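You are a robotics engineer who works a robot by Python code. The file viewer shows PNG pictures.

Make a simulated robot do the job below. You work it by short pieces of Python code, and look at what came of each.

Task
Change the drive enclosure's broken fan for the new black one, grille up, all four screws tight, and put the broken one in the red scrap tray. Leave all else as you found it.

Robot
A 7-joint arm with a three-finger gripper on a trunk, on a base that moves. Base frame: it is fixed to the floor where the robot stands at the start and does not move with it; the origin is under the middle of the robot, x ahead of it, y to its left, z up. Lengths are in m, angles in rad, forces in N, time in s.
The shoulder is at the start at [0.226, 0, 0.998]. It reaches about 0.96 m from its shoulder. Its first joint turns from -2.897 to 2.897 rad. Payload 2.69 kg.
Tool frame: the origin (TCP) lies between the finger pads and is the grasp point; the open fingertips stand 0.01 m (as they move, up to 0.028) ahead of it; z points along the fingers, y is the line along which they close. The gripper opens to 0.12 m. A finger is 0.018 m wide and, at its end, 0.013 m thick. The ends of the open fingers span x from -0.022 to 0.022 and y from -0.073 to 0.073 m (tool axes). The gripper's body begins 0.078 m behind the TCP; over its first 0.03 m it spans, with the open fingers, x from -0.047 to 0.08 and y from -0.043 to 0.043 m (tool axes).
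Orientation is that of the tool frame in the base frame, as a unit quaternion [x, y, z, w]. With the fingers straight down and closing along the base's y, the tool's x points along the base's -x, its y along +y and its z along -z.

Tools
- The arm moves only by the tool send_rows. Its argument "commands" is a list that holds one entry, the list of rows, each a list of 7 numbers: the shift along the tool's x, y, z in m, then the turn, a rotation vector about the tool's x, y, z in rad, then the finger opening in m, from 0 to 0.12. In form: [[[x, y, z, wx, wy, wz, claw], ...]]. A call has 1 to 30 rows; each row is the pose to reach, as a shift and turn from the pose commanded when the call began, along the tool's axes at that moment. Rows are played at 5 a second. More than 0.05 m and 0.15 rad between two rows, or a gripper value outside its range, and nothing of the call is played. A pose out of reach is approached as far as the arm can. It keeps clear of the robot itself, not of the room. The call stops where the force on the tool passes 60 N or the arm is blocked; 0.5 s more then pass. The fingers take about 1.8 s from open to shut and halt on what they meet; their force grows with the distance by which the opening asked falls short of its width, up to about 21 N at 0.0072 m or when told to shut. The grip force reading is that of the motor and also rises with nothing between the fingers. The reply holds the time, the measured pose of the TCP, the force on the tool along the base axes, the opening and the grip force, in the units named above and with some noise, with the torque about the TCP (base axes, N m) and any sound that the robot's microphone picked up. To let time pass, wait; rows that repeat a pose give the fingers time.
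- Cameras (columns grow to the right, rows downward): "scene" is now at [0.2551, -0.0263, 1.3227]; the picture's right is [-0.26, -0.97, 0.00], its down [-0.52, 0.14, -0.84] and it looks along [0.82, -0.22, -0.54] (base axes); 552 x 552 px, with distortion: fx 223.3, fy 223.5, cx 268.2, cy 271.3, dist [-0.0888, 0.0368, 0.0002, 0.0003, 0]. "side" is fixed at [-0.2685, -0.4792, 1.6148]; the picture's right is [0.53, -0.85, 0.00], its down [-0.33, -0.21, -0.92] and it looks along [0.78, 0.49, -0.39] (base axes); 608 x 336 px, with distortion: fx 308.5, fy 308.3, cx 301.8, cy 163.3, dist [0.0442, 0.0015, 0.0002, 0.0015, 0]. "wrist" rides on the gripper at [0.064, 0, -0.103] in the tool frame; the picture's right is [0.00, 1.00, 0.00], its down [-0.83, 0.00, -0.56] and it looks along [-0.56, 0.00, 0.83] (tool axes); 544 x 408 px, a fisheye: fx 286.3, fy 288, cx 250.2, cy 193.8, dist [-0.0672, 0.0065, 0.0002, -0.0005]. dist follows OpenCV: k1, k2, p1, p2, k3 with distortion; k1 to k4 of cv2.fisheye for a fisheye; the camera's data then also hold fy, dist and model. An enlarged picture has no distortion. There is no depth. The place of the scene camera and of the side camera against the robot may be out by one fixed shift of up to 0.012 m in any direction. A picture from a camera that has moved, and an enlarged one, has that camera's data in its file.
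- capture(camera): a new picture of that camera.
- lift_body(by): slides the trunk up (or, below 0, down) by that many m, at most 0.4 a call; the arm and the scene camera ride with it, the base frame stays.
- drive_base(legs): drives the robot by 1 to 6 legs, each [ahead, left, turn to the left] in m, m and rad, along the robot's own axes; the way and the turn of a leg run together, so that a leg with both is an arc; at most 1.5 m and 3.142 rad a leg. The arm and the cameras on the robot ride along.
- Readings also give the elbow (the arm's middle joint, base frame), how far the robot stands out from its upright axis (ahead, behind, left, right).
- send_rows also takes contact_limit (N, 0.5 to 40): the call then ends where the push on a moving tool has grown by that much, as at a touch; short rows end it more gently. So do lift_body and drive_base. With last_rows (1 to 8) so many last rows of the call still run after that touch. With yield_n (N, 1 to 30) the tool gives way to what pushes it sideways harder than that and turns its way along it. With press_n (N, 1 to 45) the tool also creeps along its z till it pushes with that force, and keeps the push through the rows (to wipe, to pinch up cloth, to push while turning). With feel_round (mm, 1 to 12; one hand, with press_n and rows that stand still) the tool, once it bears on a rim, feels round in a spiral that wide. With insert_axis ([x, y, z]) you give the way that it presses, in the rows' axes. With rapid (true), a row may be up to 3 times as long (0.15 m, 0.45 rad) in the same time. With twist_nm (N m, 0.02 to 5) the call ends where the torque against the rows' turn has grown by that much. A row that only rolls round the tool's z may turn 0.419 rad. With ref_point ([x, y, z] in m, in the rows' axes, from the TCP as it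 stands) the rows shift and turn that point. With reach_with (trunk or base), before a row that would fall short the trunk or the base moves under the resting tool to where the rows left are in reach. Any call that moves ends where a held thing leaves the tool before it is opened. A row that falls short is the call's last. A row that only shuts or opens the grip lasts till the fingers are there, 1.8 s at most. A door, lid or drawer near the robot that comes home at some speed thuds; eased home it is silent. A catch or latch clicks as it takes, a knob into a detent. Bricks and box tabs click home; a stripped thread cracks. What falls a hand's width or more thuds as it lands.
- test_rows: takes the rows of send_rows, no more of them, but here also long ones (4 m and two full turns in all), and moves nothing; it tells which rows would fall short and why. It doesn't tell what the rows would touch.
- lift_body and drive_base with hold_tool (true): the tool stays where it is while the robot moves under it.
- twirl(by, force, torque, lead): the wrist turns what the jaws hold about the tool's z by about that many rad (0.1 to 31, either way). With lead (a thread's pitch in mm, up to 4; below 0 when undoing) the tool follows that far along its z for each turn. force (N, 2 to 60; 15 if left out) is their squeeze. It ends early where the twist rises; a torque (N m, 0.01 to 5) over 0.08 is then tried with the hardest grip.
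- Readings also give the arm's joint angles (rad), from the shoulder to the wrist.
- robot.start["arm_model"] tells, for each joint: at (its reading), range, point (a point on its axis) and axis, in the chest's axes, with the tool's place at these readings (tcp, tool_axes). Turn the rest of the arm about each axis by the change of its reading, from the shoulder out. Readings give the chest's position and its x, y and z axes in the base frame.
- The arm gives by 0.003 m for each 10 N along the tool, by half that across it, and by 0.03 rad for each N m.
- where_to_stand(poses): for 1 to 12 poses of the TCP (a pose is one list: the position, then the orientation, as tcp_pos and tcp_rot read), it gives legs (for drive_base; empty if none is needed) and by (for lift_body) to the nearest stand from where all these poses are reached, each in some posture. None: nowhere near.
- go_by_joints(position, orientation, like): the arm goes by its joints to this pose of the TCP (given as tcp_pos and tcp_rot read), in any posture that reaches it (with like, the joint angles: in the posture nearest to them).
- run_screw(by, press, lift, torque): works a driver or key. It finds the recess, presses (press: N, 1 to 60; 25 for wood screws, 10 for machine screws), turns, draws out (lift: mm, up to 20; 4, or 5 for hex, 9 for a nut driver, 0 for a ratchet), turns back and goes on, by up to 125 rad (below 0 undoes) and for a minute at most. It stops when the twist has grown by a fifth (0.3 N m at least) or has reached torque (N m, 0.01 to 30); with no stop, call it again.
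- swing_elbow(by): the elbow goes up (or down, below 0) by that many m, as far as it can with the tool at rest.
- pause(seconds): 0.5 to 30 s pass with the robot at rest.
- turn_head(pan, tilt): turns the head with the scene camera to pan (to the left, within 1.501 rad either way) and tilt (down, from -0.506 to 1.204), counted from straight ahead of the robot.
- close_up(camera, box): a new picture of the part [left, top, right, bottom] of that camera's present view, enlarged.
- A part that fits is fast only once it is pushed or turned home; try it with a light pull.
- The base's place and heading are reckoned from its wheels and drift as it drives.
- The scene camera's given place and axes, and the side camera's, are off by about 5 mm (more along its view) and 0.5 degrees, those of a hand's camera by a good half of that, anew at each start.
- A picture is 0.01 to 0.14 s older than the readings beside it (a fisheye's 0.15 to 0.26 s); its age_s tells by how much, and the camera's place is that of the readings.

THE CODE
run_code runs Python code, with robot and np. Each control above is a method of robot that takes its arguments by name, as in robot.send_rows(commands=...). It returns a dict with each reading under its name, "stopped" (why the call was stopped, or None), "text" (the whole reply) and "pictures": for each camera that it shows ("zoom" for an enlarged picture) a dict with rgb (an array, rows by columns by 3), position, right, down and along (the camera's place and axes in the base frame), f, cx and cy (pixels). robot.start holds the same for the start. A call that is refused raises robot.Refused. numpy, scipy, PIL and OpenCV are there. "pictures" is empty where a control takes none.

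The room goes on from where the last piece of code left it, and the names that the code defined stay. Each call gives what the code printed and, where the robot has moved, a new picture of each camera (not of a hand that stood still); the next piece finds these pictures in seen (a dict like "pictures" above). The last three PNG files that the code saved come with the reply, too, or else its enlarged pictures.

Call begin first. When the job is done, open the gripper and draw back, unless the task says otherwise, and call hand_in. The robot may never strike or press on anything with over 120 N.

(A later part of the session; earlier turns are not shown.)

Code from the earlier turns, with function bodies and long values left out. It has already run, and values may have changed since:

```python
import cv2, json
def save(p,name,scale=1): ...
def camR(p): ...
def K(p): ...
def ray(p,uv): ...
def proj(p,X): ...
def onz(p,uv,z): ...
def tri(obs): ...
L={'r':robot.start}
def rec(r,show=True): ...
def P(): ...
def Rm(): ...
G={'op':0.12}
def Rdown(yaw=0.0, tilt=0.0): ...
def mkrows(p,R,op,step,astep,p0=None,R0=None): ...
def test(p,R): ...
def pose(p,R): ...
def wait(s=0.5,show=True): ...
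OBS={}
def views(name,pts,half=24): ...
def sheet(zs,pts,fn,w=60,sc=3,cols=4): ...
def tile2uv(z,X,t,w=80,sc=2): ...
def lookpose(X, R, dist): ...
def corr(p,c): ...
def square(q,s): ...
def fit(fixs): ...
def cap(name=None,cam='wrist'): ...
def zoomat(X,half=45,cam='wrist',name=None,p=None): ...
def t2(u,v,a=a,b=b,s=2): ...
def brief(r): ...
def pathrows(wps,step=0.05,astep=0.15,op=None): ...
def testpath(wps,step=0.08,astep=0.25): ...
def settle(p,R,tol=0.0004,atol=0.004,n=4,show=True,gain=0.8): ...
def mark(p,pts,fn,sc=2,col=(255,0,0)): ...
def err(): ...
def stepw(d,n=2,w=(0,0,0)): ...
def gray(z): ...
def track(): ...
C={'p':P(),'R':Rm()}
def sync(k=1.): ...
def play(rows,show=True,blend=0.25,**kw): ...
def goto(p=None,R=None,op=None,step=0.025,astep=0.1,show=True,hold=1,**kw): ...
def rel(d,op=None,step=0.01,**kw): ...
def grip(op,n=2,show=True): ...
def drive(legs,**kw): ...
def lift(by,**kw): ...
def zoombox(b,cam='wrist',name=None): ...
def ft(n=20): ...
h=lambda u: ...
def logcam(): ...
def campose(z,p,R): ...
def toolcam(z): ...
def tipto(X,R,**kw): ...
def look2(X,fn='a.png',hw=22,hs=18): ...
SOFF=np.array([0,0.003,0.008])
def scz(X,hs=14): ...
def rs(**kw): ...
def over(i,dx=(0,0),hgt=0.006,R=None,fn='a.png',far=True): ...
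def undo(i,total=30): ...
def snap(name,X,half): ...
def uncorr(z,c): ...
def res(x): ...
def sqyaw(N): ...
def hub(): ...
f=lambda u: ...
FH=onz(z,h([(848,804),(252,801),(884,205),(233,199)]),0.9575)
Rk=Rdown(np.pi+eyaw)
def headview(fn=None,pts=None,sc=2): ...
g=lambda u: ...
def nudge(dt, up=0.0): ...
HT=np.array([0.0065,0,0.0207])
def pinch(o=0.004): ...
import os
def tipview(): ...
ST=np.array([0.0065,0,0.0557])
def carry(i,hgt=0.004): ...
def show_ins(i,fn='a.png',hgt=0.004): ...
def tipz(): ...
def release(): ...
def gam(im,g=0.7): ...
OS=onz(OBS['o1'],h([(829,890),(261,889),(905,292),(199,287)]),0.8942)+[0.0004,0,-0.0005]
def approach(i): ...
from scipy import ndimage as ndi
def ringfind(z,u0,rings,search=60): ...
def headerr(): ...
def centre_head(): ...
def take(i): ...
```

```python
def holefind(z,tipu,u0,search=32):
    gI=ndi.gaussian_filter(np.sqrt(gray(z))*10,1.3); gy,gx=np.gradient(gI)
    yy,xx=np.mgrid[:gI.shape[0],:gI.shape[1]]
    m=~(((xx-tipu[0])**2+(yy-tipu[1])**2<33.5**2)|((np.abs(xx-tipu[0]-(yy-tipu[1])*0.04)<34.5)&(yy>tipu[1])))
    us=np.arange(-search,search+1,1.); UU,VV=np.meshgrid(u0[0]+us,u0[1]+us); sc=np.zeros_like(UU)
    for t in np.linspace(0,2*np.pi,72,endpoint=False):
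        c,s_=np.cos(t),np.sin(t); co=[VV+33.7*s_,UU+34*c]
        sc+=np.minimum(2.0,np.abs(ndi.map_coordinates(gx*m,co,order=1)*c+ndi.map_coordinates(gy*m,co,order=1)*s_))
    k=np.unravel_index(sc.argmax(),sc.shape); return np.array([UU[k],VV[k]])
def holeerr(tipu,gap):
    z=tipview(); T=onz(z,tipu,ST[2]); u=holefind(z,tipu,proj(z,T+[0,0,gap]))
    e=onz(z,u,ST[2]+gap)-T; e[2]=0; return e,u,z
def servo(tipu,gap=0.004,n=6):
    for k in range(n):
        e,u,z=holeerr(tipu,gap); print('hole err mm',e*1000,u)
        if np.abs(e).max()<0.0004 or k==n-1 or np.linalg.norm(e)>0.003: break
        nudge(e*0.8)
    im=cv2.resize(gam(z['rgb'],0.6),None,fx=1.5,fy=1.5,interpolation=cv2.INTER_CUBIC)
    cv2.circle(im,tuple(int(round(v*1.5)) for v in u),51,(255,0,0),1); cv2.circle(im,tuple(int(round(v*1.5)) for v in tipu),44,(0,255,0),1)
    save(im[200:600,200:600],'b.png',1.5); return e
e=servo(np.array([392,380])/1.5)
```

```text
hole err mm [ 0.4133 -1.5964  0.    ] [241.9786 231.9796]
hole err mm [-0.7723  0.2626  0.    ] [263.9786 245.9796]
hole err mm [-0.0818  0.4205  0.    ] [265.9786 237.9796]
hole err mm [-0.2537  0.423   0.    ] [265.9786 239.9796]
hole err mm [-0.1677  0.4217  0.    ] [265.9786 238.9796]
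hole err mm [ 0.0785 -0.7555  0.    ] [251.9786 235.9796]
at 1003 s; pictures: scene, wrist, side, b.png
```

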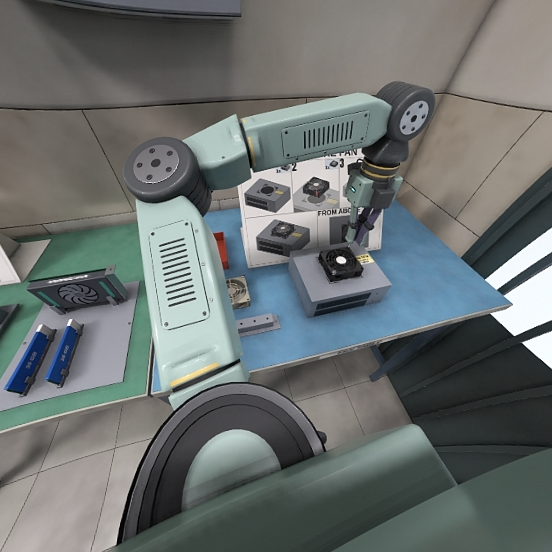

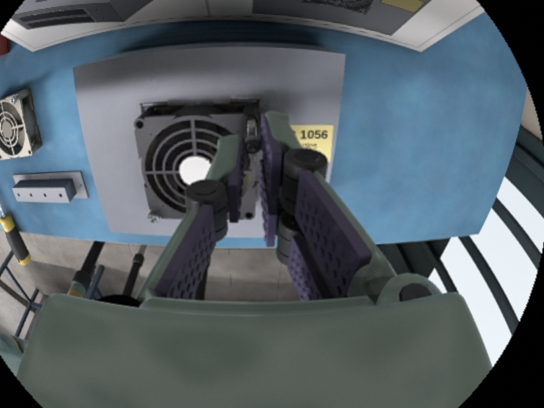

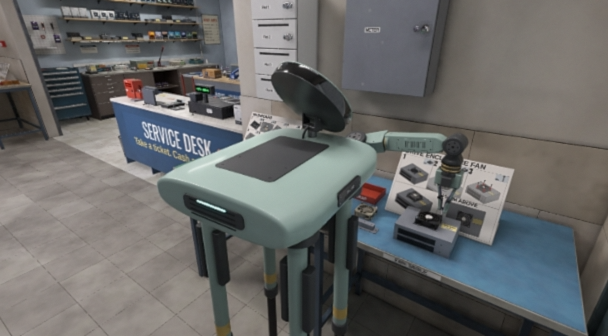

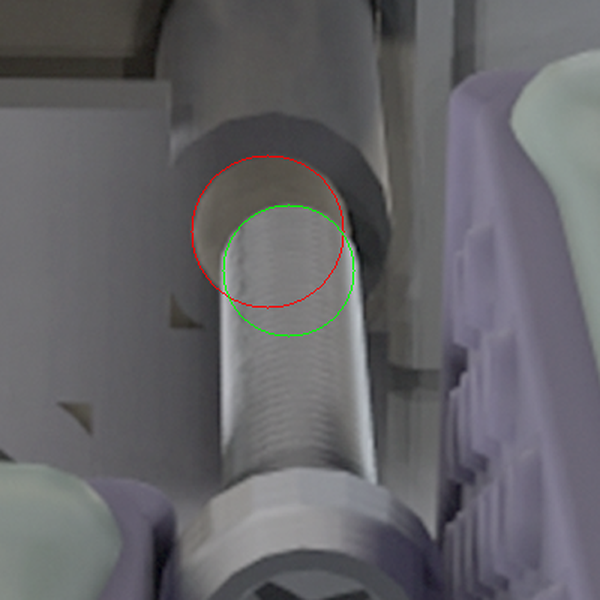

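```python
def feed(i):
    r=goto(C['p']+[0,0,-0.005-tipz()],Rk,step=0.001,contact_limit=1.8,blend=0); print('tip z',tipz())
    if r['stopped']:
        show_ins(i,hgt=0); return False
    r=goto(C['p']+[0,0,-0.0275-tipz()],Rk,step=0.001,contact_limit=2.2,blend=0); print('tip z',tipz())
    wait(0.6); show_ins(i,hgt=0); return True
tu=np.array([392,380])/1.5
nudge([0,-0.0006,0]); e,u,z=holeerr(tu,0.004); print(e*1000)
if np.abs(e).max()>0.0005: nudge(e*0.7); e,u,z=holeerr(tu,0.004); print(e*1000)
ok=feed(2)
```

```text
[ 0.17   -0.1699  0.    ]
t 1006.3 pos [0.8733, -0.4007, 1.0091] rot [0.999, -0.039, 0.001, 0.002] F [0.7, -0.8, -0.5] M [-0.02, -0.02, 0.04] op 0.0088 g 13.8 elb [0.8761, -0.0423, 1.1801] q [-0.161, 1.962, 1.344, 1.742, 1.145, 1.707, -1.593] joints allow a turn about the tool's z of: [4.712, -1.396]
tip z -0.005000132480646902
t 1011.8 pos [0.8738, -0.3998, 0.9876] rot [0.999, -0.039, 0.001, 0.002] F [-0.6, 0.2, 0.0] M [-0.01, 0.05, 0.03] op 0.0088 g 13.5 elb [0.8785, -0.0411, 1.172] q [-0.168, 1.937, 1.375, 1.775, 1.171, 1.672, -1.602] joints allow a turn about the tool's z of: [4.712, -1.396] | stopped in row 24: the force on the tool changed by as much as was asked; the commanded pose now lies on the row's line, as far along as the tool got
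tip z -0.025585435110807353
t 1012.4 pos [0.8739, -0.3998, 0.9876] rot [0.999, -0.039, 0.0, 0.002] F [0.1, -1.8, 1.0] M [0.0, -0.05, 0.01] op 0.0088 g 13.6 elb [0.8785, -0.0411, 1.172] q [-0.168, 1.937, 1.374, 1.775, 1.171, 1.672, -1.602] mean force: [0.05, -0.16, 0.1]
at 1013 s; pictures: scene, wrist, side, a.png
```

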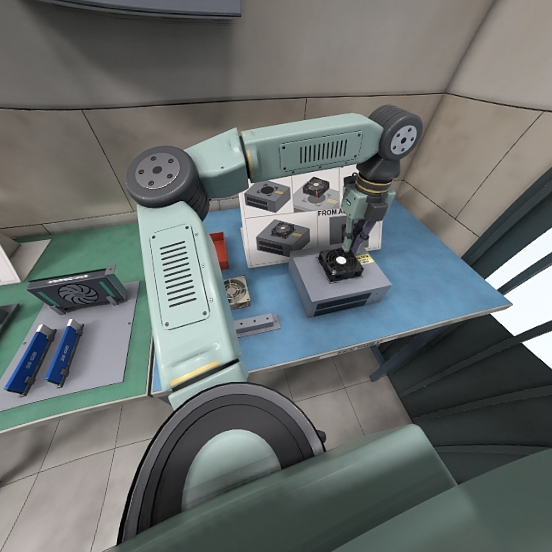

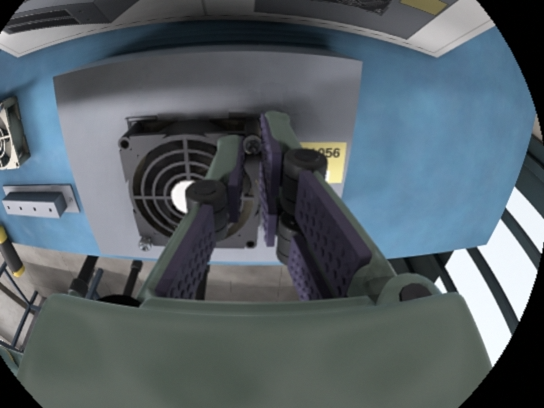

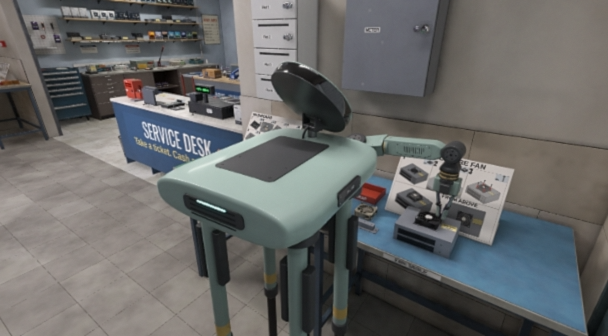

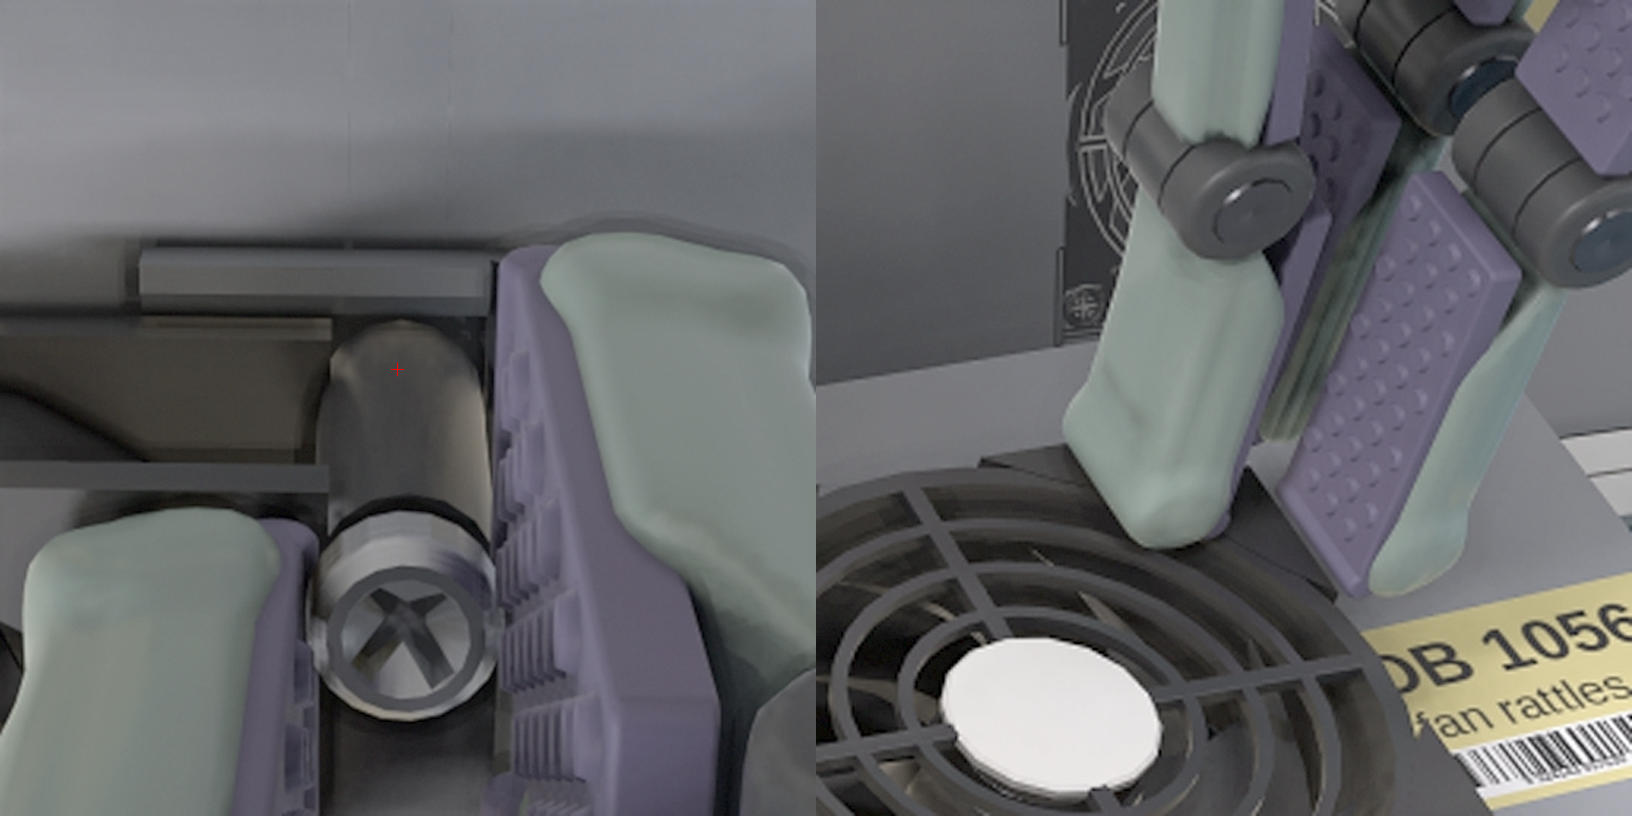

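```python
release()
goto([0.88,-0.2,1.03],Rk,show=False); wait(0.5,False)
save(gam(zoomat(FH.mean(0)+SOFF,30,cam='scene')['rgb']),'c.png',1.5)
FH=FH+C['R']@np.array([0,-0.0014,0])
zh=approach(3); os.remove('a.png')
if take(3):
    carry(0,0.0035); show_ins(0,hgt=0.004)
```

```text
t 1023.8 pos [0.9281, -0.0685, 0.9154] rot [0.999, -0.038, -0.001, 0.0] F [-0.8, -0.8, 0.3] M [0.0, 0.0, 0.01] op 0.0196 g 0.1 elb [0.7358, 0.236, 1.117] q [-1.103, 1.777, 1.351, 2.164, 1.276, 1.634, -1.028] joints allow a turn about the tool's z of: [4.014, -2.094]
head err mm [-1.6932 -0.2457  0.    ]
head err mm [0.222  0.3344 0.    ]
t 1027.9 pos [0.926, -0.0667, 0.9152] rot [0.999, -0.038, -0.001, 0.0] F [-0.3, -0.4, -0.5] M [-0.04, -0.03, -0.01] op 0.0091 g 15.1 elb [0.7368, 0.2409, 1.1136] q [-1.108, 1.777, 1.349, 2.171, 1.274, 1.634, -1.03] mean force: [-0.14, -0.01, 0.11] | joints allow a turn about the tool's z of: [4.014, -2.094]
held [ 0.2188 -0.0034  0.    ] 0.0091
t 1032.5 pos [0.9242, -0.0669, 0.9544] rot [0.999, -0.038, -0.001, 0.0] F [-0.4, 0.6, 0.9] M [-0.03, -0.01, -0.01] op 0.0091 g 15.1 elb [0.7313, 0.2337, 1.136] q [-1.11, 1.824, 1.267, 2.133, 1.19, 1.682, -1.019] joints allow a turn about the tool's z of: [4.014, -1.92]
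t 1038.3 pos [0.8039, -0.3931, 1.0159] rot [0.999, -0.038, -0.001, 0.001] F [0.1, 0.6, 0.7] M [0.0, 0.0, -0.01] op 0.0091 g 15.5 elb [0.8709, -0.041, 1.1899] q [-0.162, 1.988, 1.272, 1.899, 1.075, 1.695, -1.77] joints allow a turn about the tool's z of: [4.887, -1.222]
at 1039 s; pictures: scene, wrist, side, c.png, a.png
```

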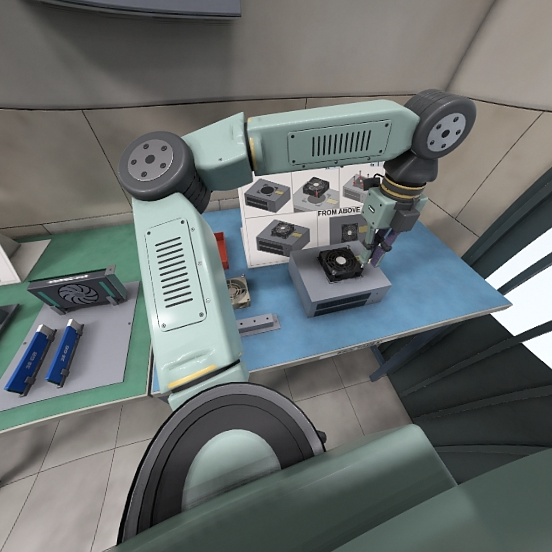

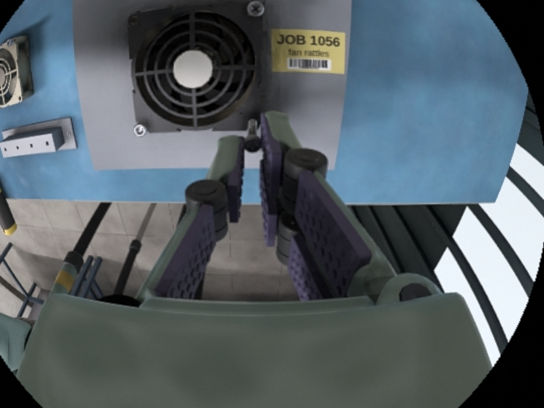

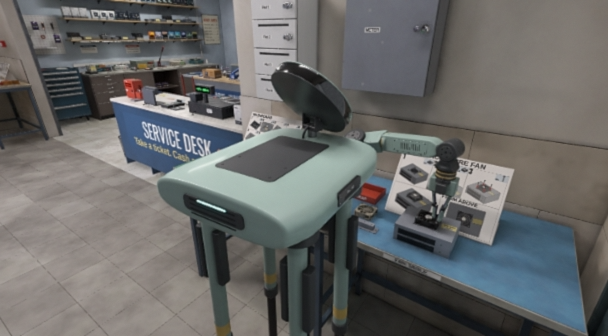

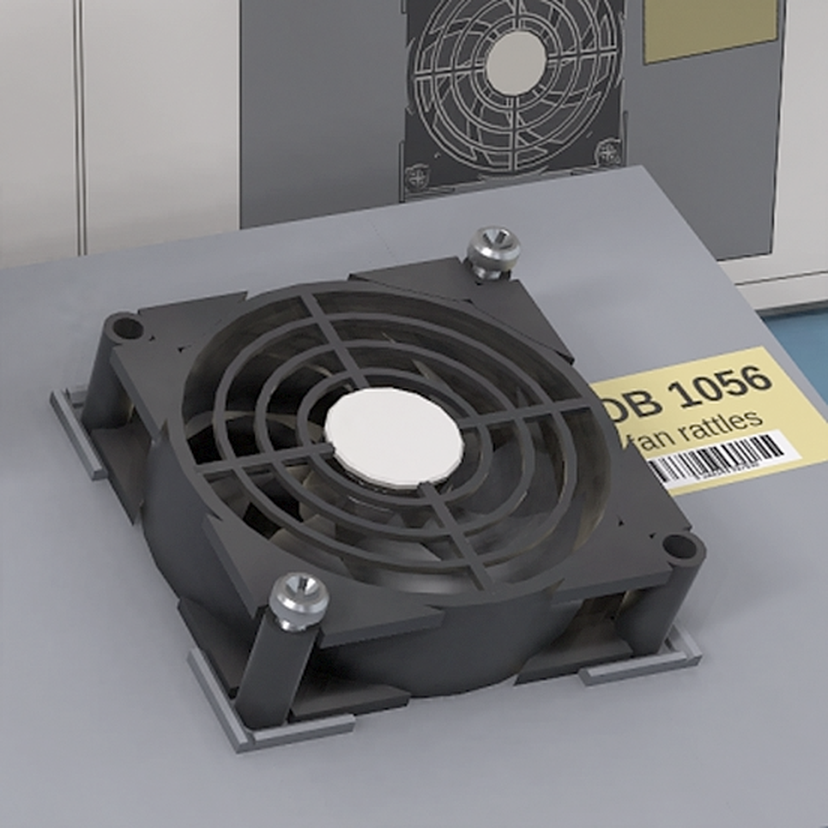

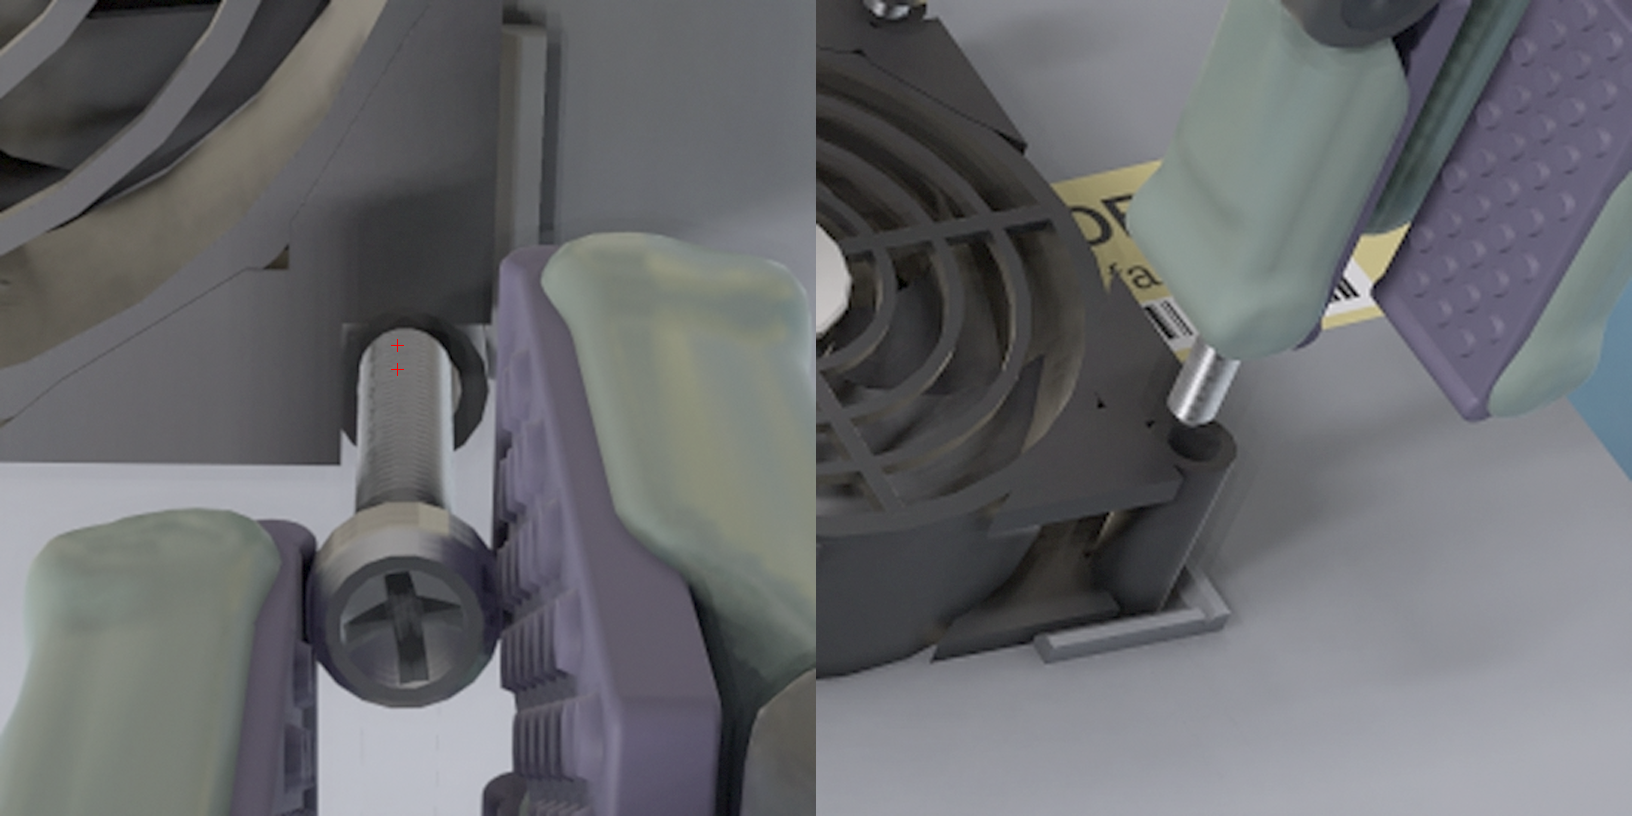

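```python
def servo(tipu,gap=0.004,n=7):
    for k in range(n):
        e,u,z=holeerr(tipu,gap); print('hole err mm',e*1000,u)
        if np.abs(e).max()<0.00045 or k==n-1 or np.linalg.norm(e)>0.003: break
        nudge(e*0.7)
    im=cv2.resize(gam(z['rgb'],0.6),None,fx=1.5,fy=1.5,interpolation=cv2.INTER_CUBIC)
    cv2.circle(im,tuple(int(round(v*1.5)) for v in u),51,(255,0,0),1); cv2.circle(im,tuple(int(round(v*1.5)) for v in tipu),44,(0,255,0),1)
    save(im[200:600,200:600],'b.png',1.5); return e
nudge([-0.002,0.0003,0]); tu=np.array([405,371])/1.5
e=servo(tu,0.0035); show_ins(0,hgt=0.0035)
```

```text
hole err mm [-0.3445 -0.2454  0.    ] [266.5389 237.0686]
at 1041 s; pictures: scene, wrist, side, b.png, a.png
```

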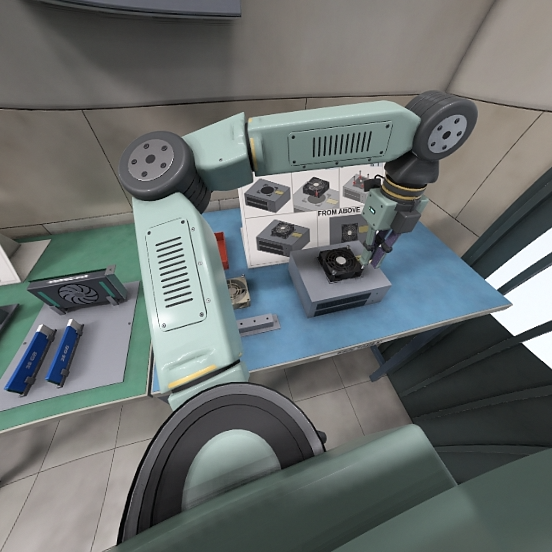

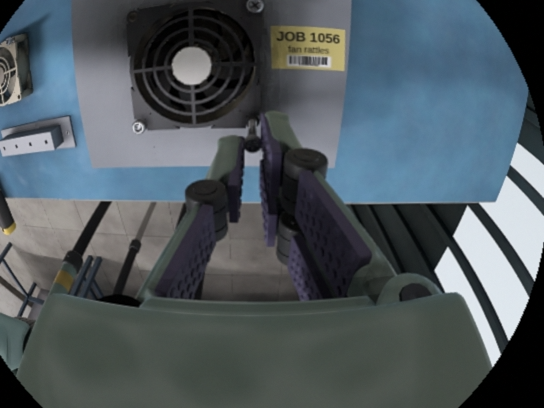

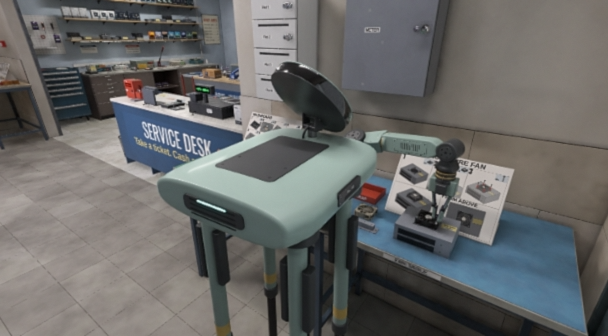

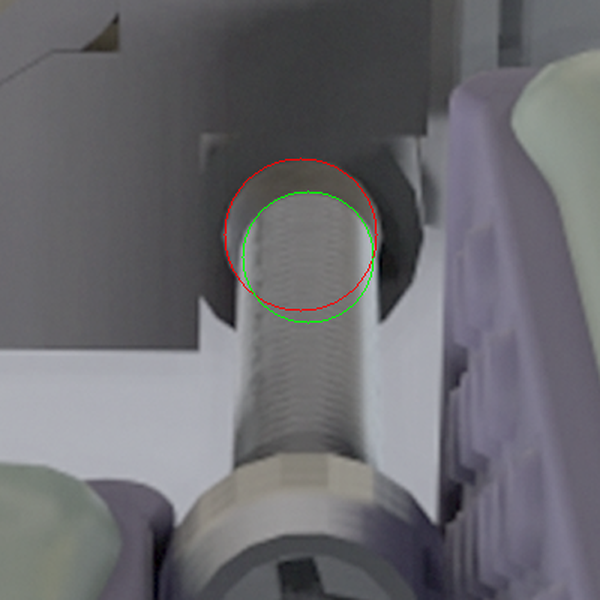

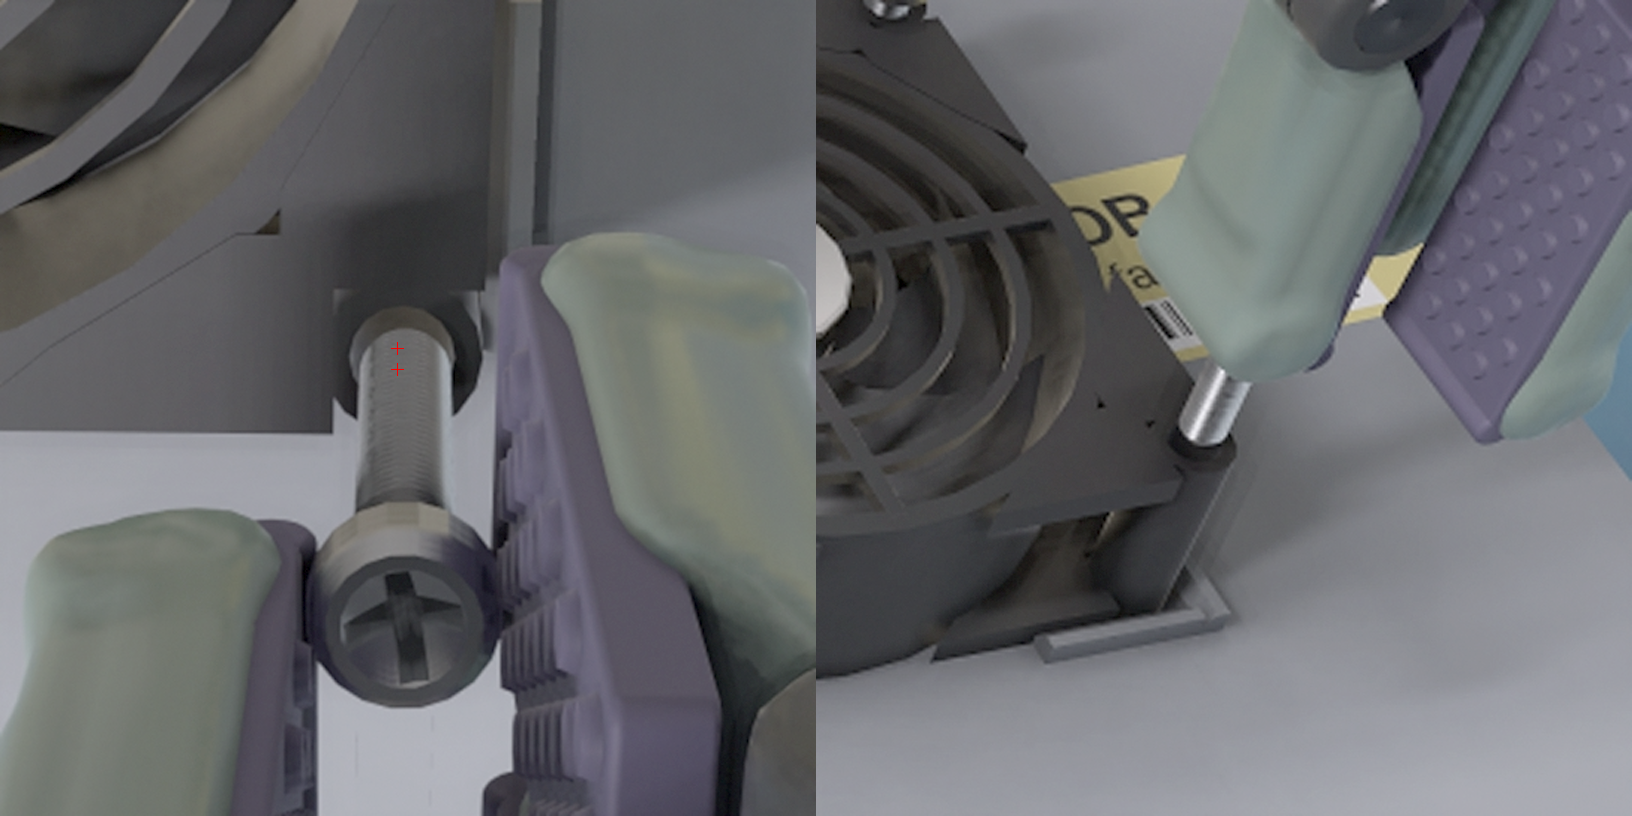

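```python
ok=feed(0)
if ok and tipz()<-0.023:
    release()
    goto([0.88,-0.2,1.03],Rk,show=False); wait(0.5,False)
    save(gam(zoomat(FH.mean(0)+SOFF,30,cam='scene')['rgb']),'c.png',1.5)
    zh=approach(2); os.remove('a.png')
    if take(2):
        carry(3,0.0035); show_ins(3,hgt=0.004)
```

```text
t 1043.0 pos [0.8028, -0.3939, 1.0079] rot [0.999, -0.038, -0.001, 0.001] F [0.4, 0.1, 1.0] M [0.02, 0.01, 0.0] op 0.0091 g 14.9 elb [0.8743, -0.0421, 1.1852] q [-0.162, 1.981, 1.285, 1.916, 1.086, 1.679, -1.777] joints allow a turn about the tool's z of: [4.887, -1.222]
tip z -0.004996890133512566
t 1048.2 pos [0.8025, -0.3933, 0.9869] rot [0.999, -0.038, -0.001, 0.001] F [-0.4, 0.0, 0.1] M [0.03, 0.0, 0.0] op 0.0091 g 12.4 elb [0.8777, -0.0437, 1.1825] q [-0.164, 1.96, 1.319, 1.95, 1.115, 1.644, -1.789] joints allow a turn about the tool's z of: [4.887, -1.222] | stopped in row 23: the force on the tool changed by as much as was asked; the commanded pose now lies on the row's line, as far along as the tool got
tip z -0.026311550310452847
t 1048.8 pos [0.8025, -0.3934, 0.9869] rot [0.999, -0.038, -0.001, 0.001] F [0.1, 0.5, -0.4] M [0.03, -0.04, -0.04] op 0.0091 g 12.9 elb [0.8777, -0.0437, 1.1825] q [-0.164, 1.96, 1.319, 1.95, 1.115, 1.644, -1.789] mean force: [-0.13, 0.2, -0.11]
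t 1060.6 pos [0.9205, -0.1364, 0.9141] rot [0.999, -0.039, 0.001, -0.003] F [-0.6, 0.0, -0.9] M [0.0, 0.05, -0.03] op 0.0202 g 0.0 elb [0.7905, 0.1944, 1.1102] q [-0.913, 1.754, 1.333, 2.162, 1.29, 1.667, -1.22] joints allow a turn about the tool's z of: [4.189, -1.92]
head err mm [0.2309 1.2804 0.    ]
head err mm [ 0.0641 -0.9476  0.    ]
head err mm [-0.1455  0.07    0.    ]
t 1066.3 pos [0.9201, -0.1384, 0.915] rot [0.999, -0.038, 0.002, -0.001] F [-0.1, 0.3, -0.6] M [0.0, -0.02, 0.01] op 0.0092 g 14.7 elb [0.7914, 0.1929, 1.1088] q [-0.909, 1.754, 1.332, 2.159, 1.286, 1.665, -1.22] mean force: [-0.11, -0.11, -0.16] | joints allow a turn about the tool's z of: [4.189, -1.92]
held [-0.1461  0.0023  0.    ] 0.0092
t 1070.9 pos [0.9211, -0.1378, 0.9552] rot [0.999, -0.038, 0.002, -0.001] F [-0.4, -0.3, 0.3] M [0.01, 0.0, -0.02] op 0.0092 g 15.3 elb [0.7903, 0.1974, 1.1286] q [-0.906, 1.805, 1.253, 2.114, 1.206, 1.712, -1.206] joints allow a turn about the tool's z of: [4.189, -1.92]
t 1075.7 pos [0.8797, -0.3274, 1.0173] rot [0.999, -0.038, 0.0, 0.002] F [0.3, 0.5, 0.5] M [0.03, 0.03, 0.01] op 0.0092 g 14.7 elb [0.862, 0.0297, 1.1856] q [-0.38, 1.977, 1.271, 1.878, 1.087, 1.705, -1.531] joints allow a turn about the tool's z of: [4.538, -1.571]
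at 1076 s; pictures: scene, wrist, side, c.png, a.png
```

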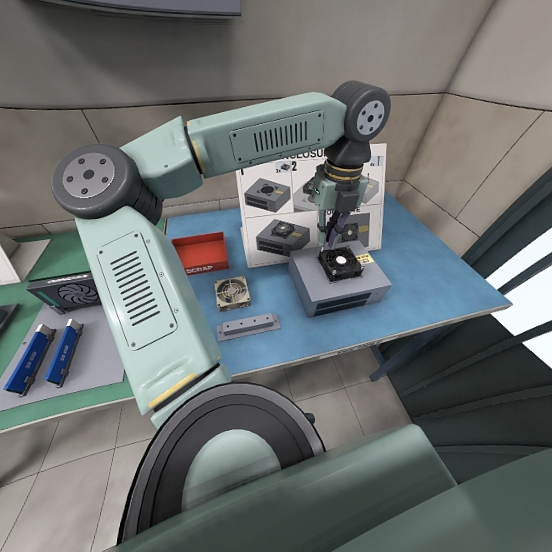

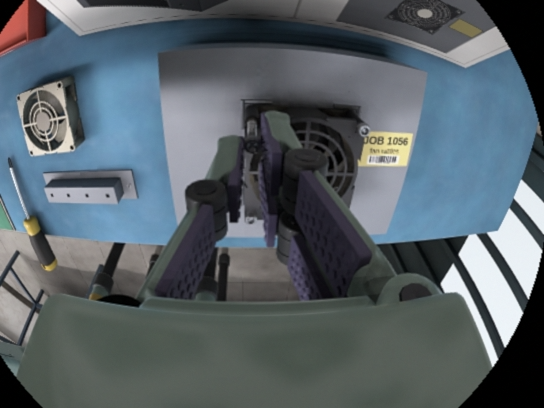

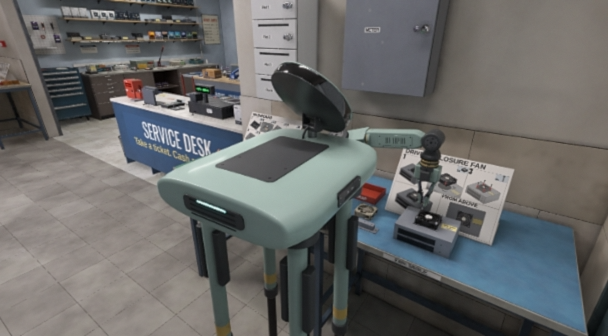

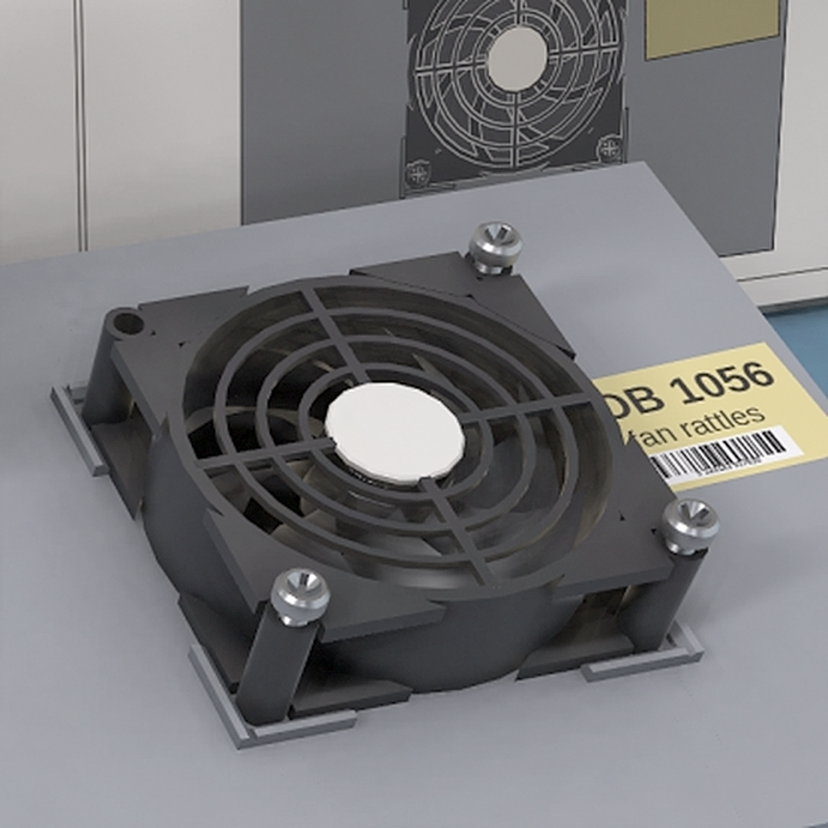

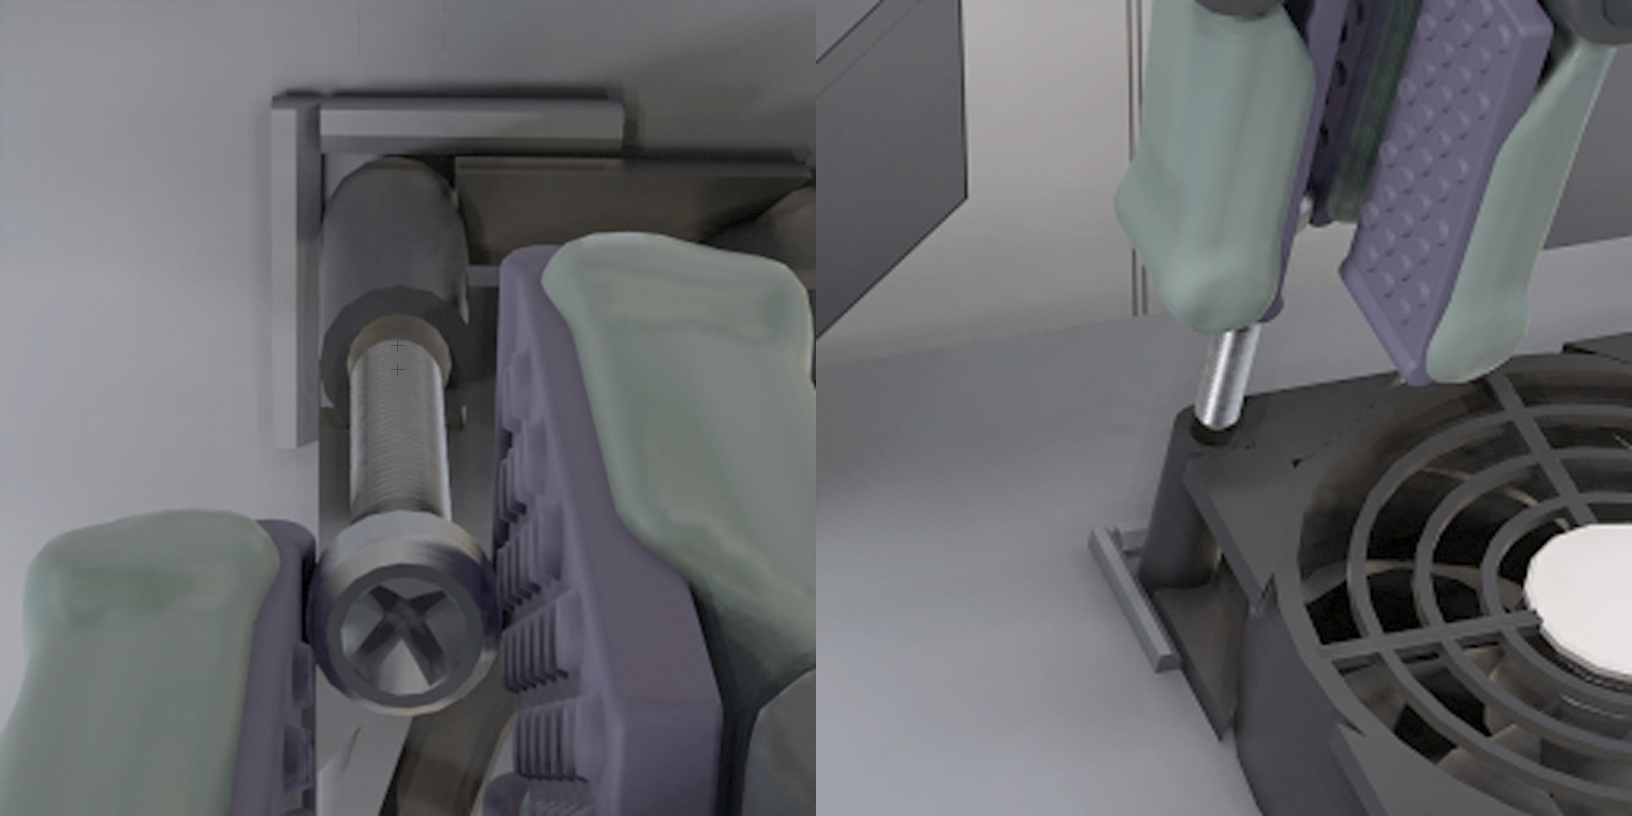

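```python
ok=feed(3)
if ok and tipz()<-0.023:
    release(); os.remove('a.png')
    goto([0.86,-0.2,1.03],Rk,show=False); wait(0.5,False)
    save(gam(zoomat(FH.mean(0)+SOFF,30,cam='scene')['rgb']),'c.png',2)
    save(gam(zoomat(FH.mean(0),60)['rgb']),'d.png',2)
```

```text
t 1078.4 pos [0.8794, -0.3289, 1.0073] rot [0.999, -0.038, 0.0, 0.002] F [0.3, -0.3, 0.7] M [-0.02, 0.0, 0.0] op 0.0092 g 14.8 elb [0.861, 0.0281, 1.1845] q [-0.382, 1.969, 1.285, 1.892, 1.1, 1.691, -1.536] joints allow a turn about the tool's z of: [4.538, -1.571]
tip z -0.005000277280960197
t 1083.1 pos [0.88, -0.3285, 0.9916] rot [0.999, -0.038, 0.0, 0.002] F [0.3, -1.0, 0.9] M [-0.04, 0.02, -0.04] op 0.0092 g 14.9 elb [0.8669, 0.0312, 1.1736] q [-0.384, 1.939, 1.306, 1.922, 1.131, 1.672, -1.546] joints allow a turn about the tool's z of: [4.538, -1.571] | stopped in row 21: the force on the tool changed by as much as was asked; the commanded pose now lies on the row's line, as far along as the tool got
tip z -0.021597838930928814
t 1083.7 pos [0.88, -0.3285, 0.9916] rot [0.999, -0.038, 0.0, 0.002] F [0.1, -0.8, 0.2] M [-0.02, 0.0, -0.05] op 0.0092 g 15.0 elb [0.8669, 0.0312, 1.1736] q [-0.384, 1.939, 1.306, 1.922, 1.131, 1.672, -1.546] mean force: [0.02, -0.59, 0.53]
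at 1084 s; pictures: scene, wrist, side, a.png
```

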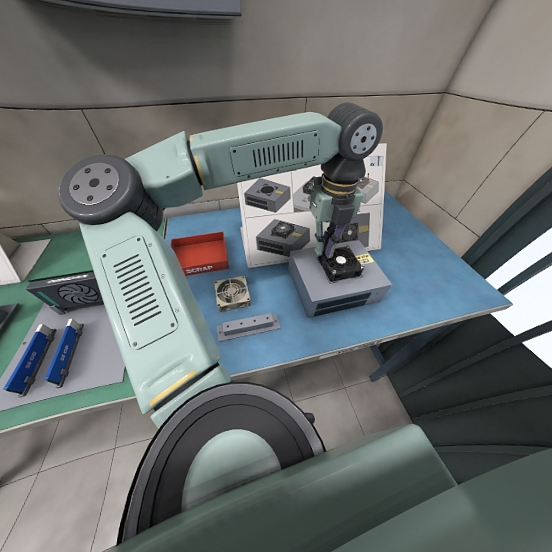

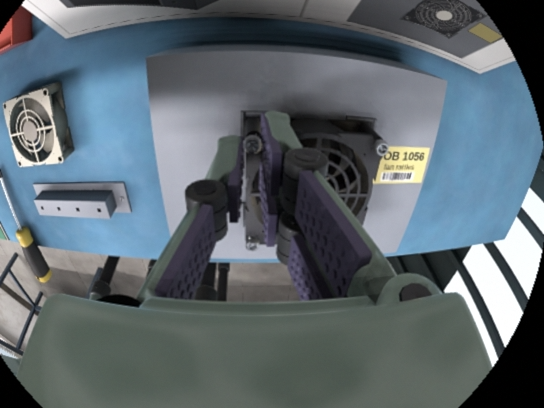

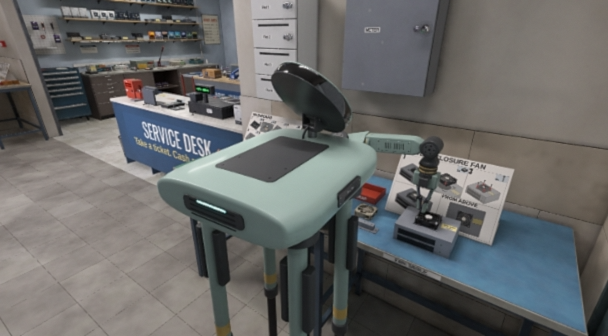

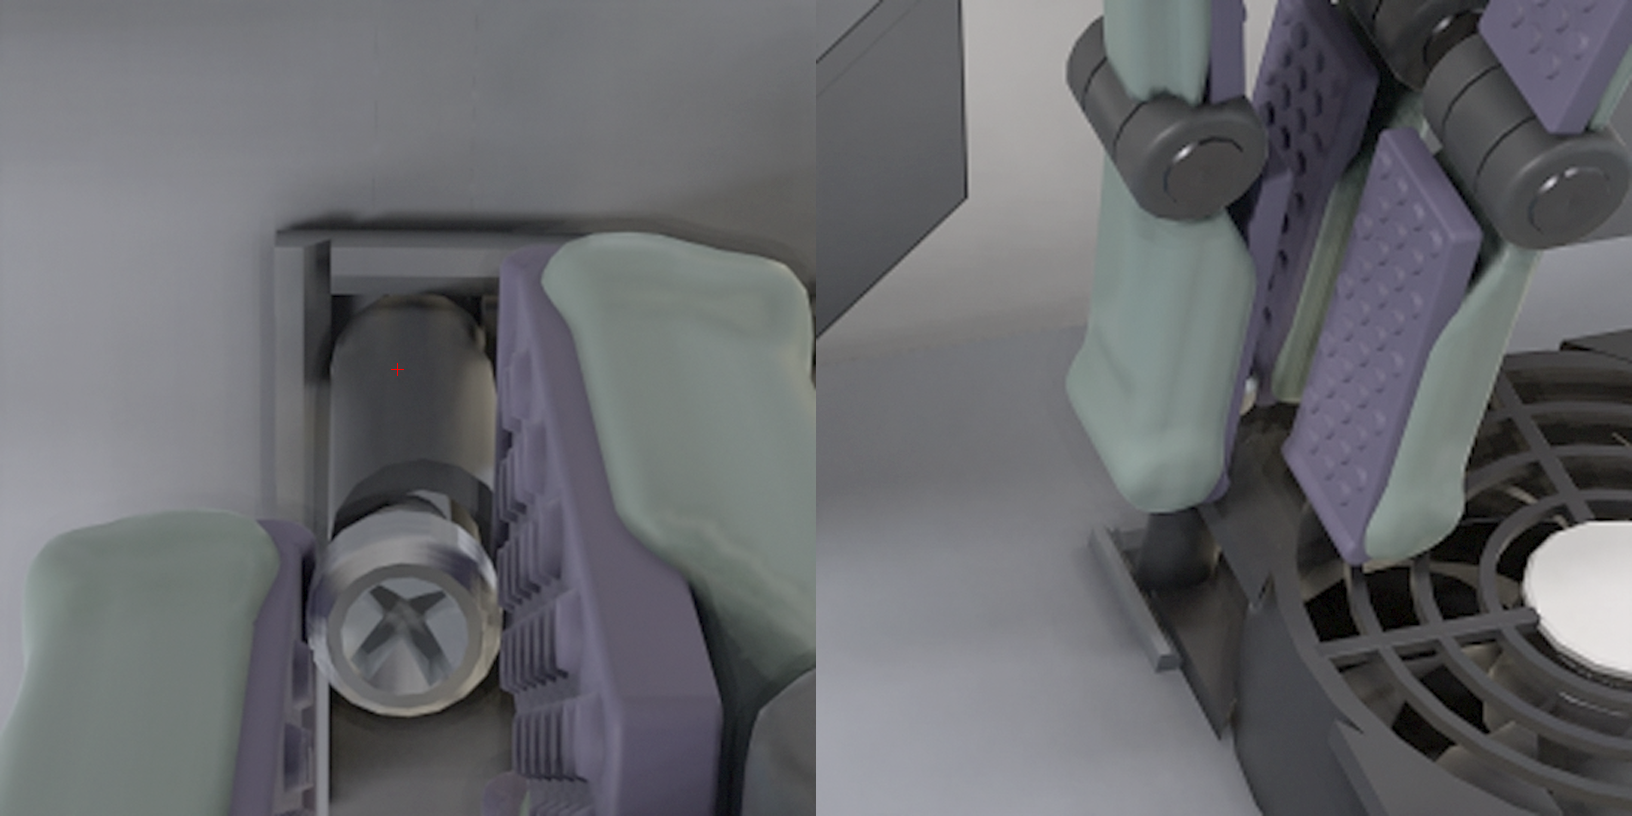

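```python
nudge([0,0.0007,0])
r=goto(C['p']+[0,0,-0.0275-tipz()],Rk,step=0.001,contact_limit=2.5,blend=0); print('tip z',tipz())
release()
goto([0.86,-0.2,1.03],Rk,show=False); wait(0.5,False)
save(gam(zoomat(FH.mean(0)+SOFF,30,cam='scene')['rgb']),'c.png',2)
save(gam(zoomat(FH.mean(0),60)['rgb']),'d.png',2)
```

```text
t 1086.3 pos [0.8798, -0.3282, 0.9911] rot [0.999, -0.038, 0.0, 0.002] F [0.1, -0.5, 0.6] M [-0.02, 0.01, 0.0] op 0.0092 g 14.5 elb [0.8665, 0.0299, 1.1736] q [-0.384, 1.939, 1.307, 1.918, 1.131, 1.672, -1.545] joints allow a turn about the tool's z of: [4.538, -1.571] | stopped in row 3: the force on the tool changed by as much as was asked; the commanded pose now lies on the row's line, as far along as the tool got
tip z -0.02209783893092887
at 1092 s; pictures: scene, wrist, side, c.png, d.png
```

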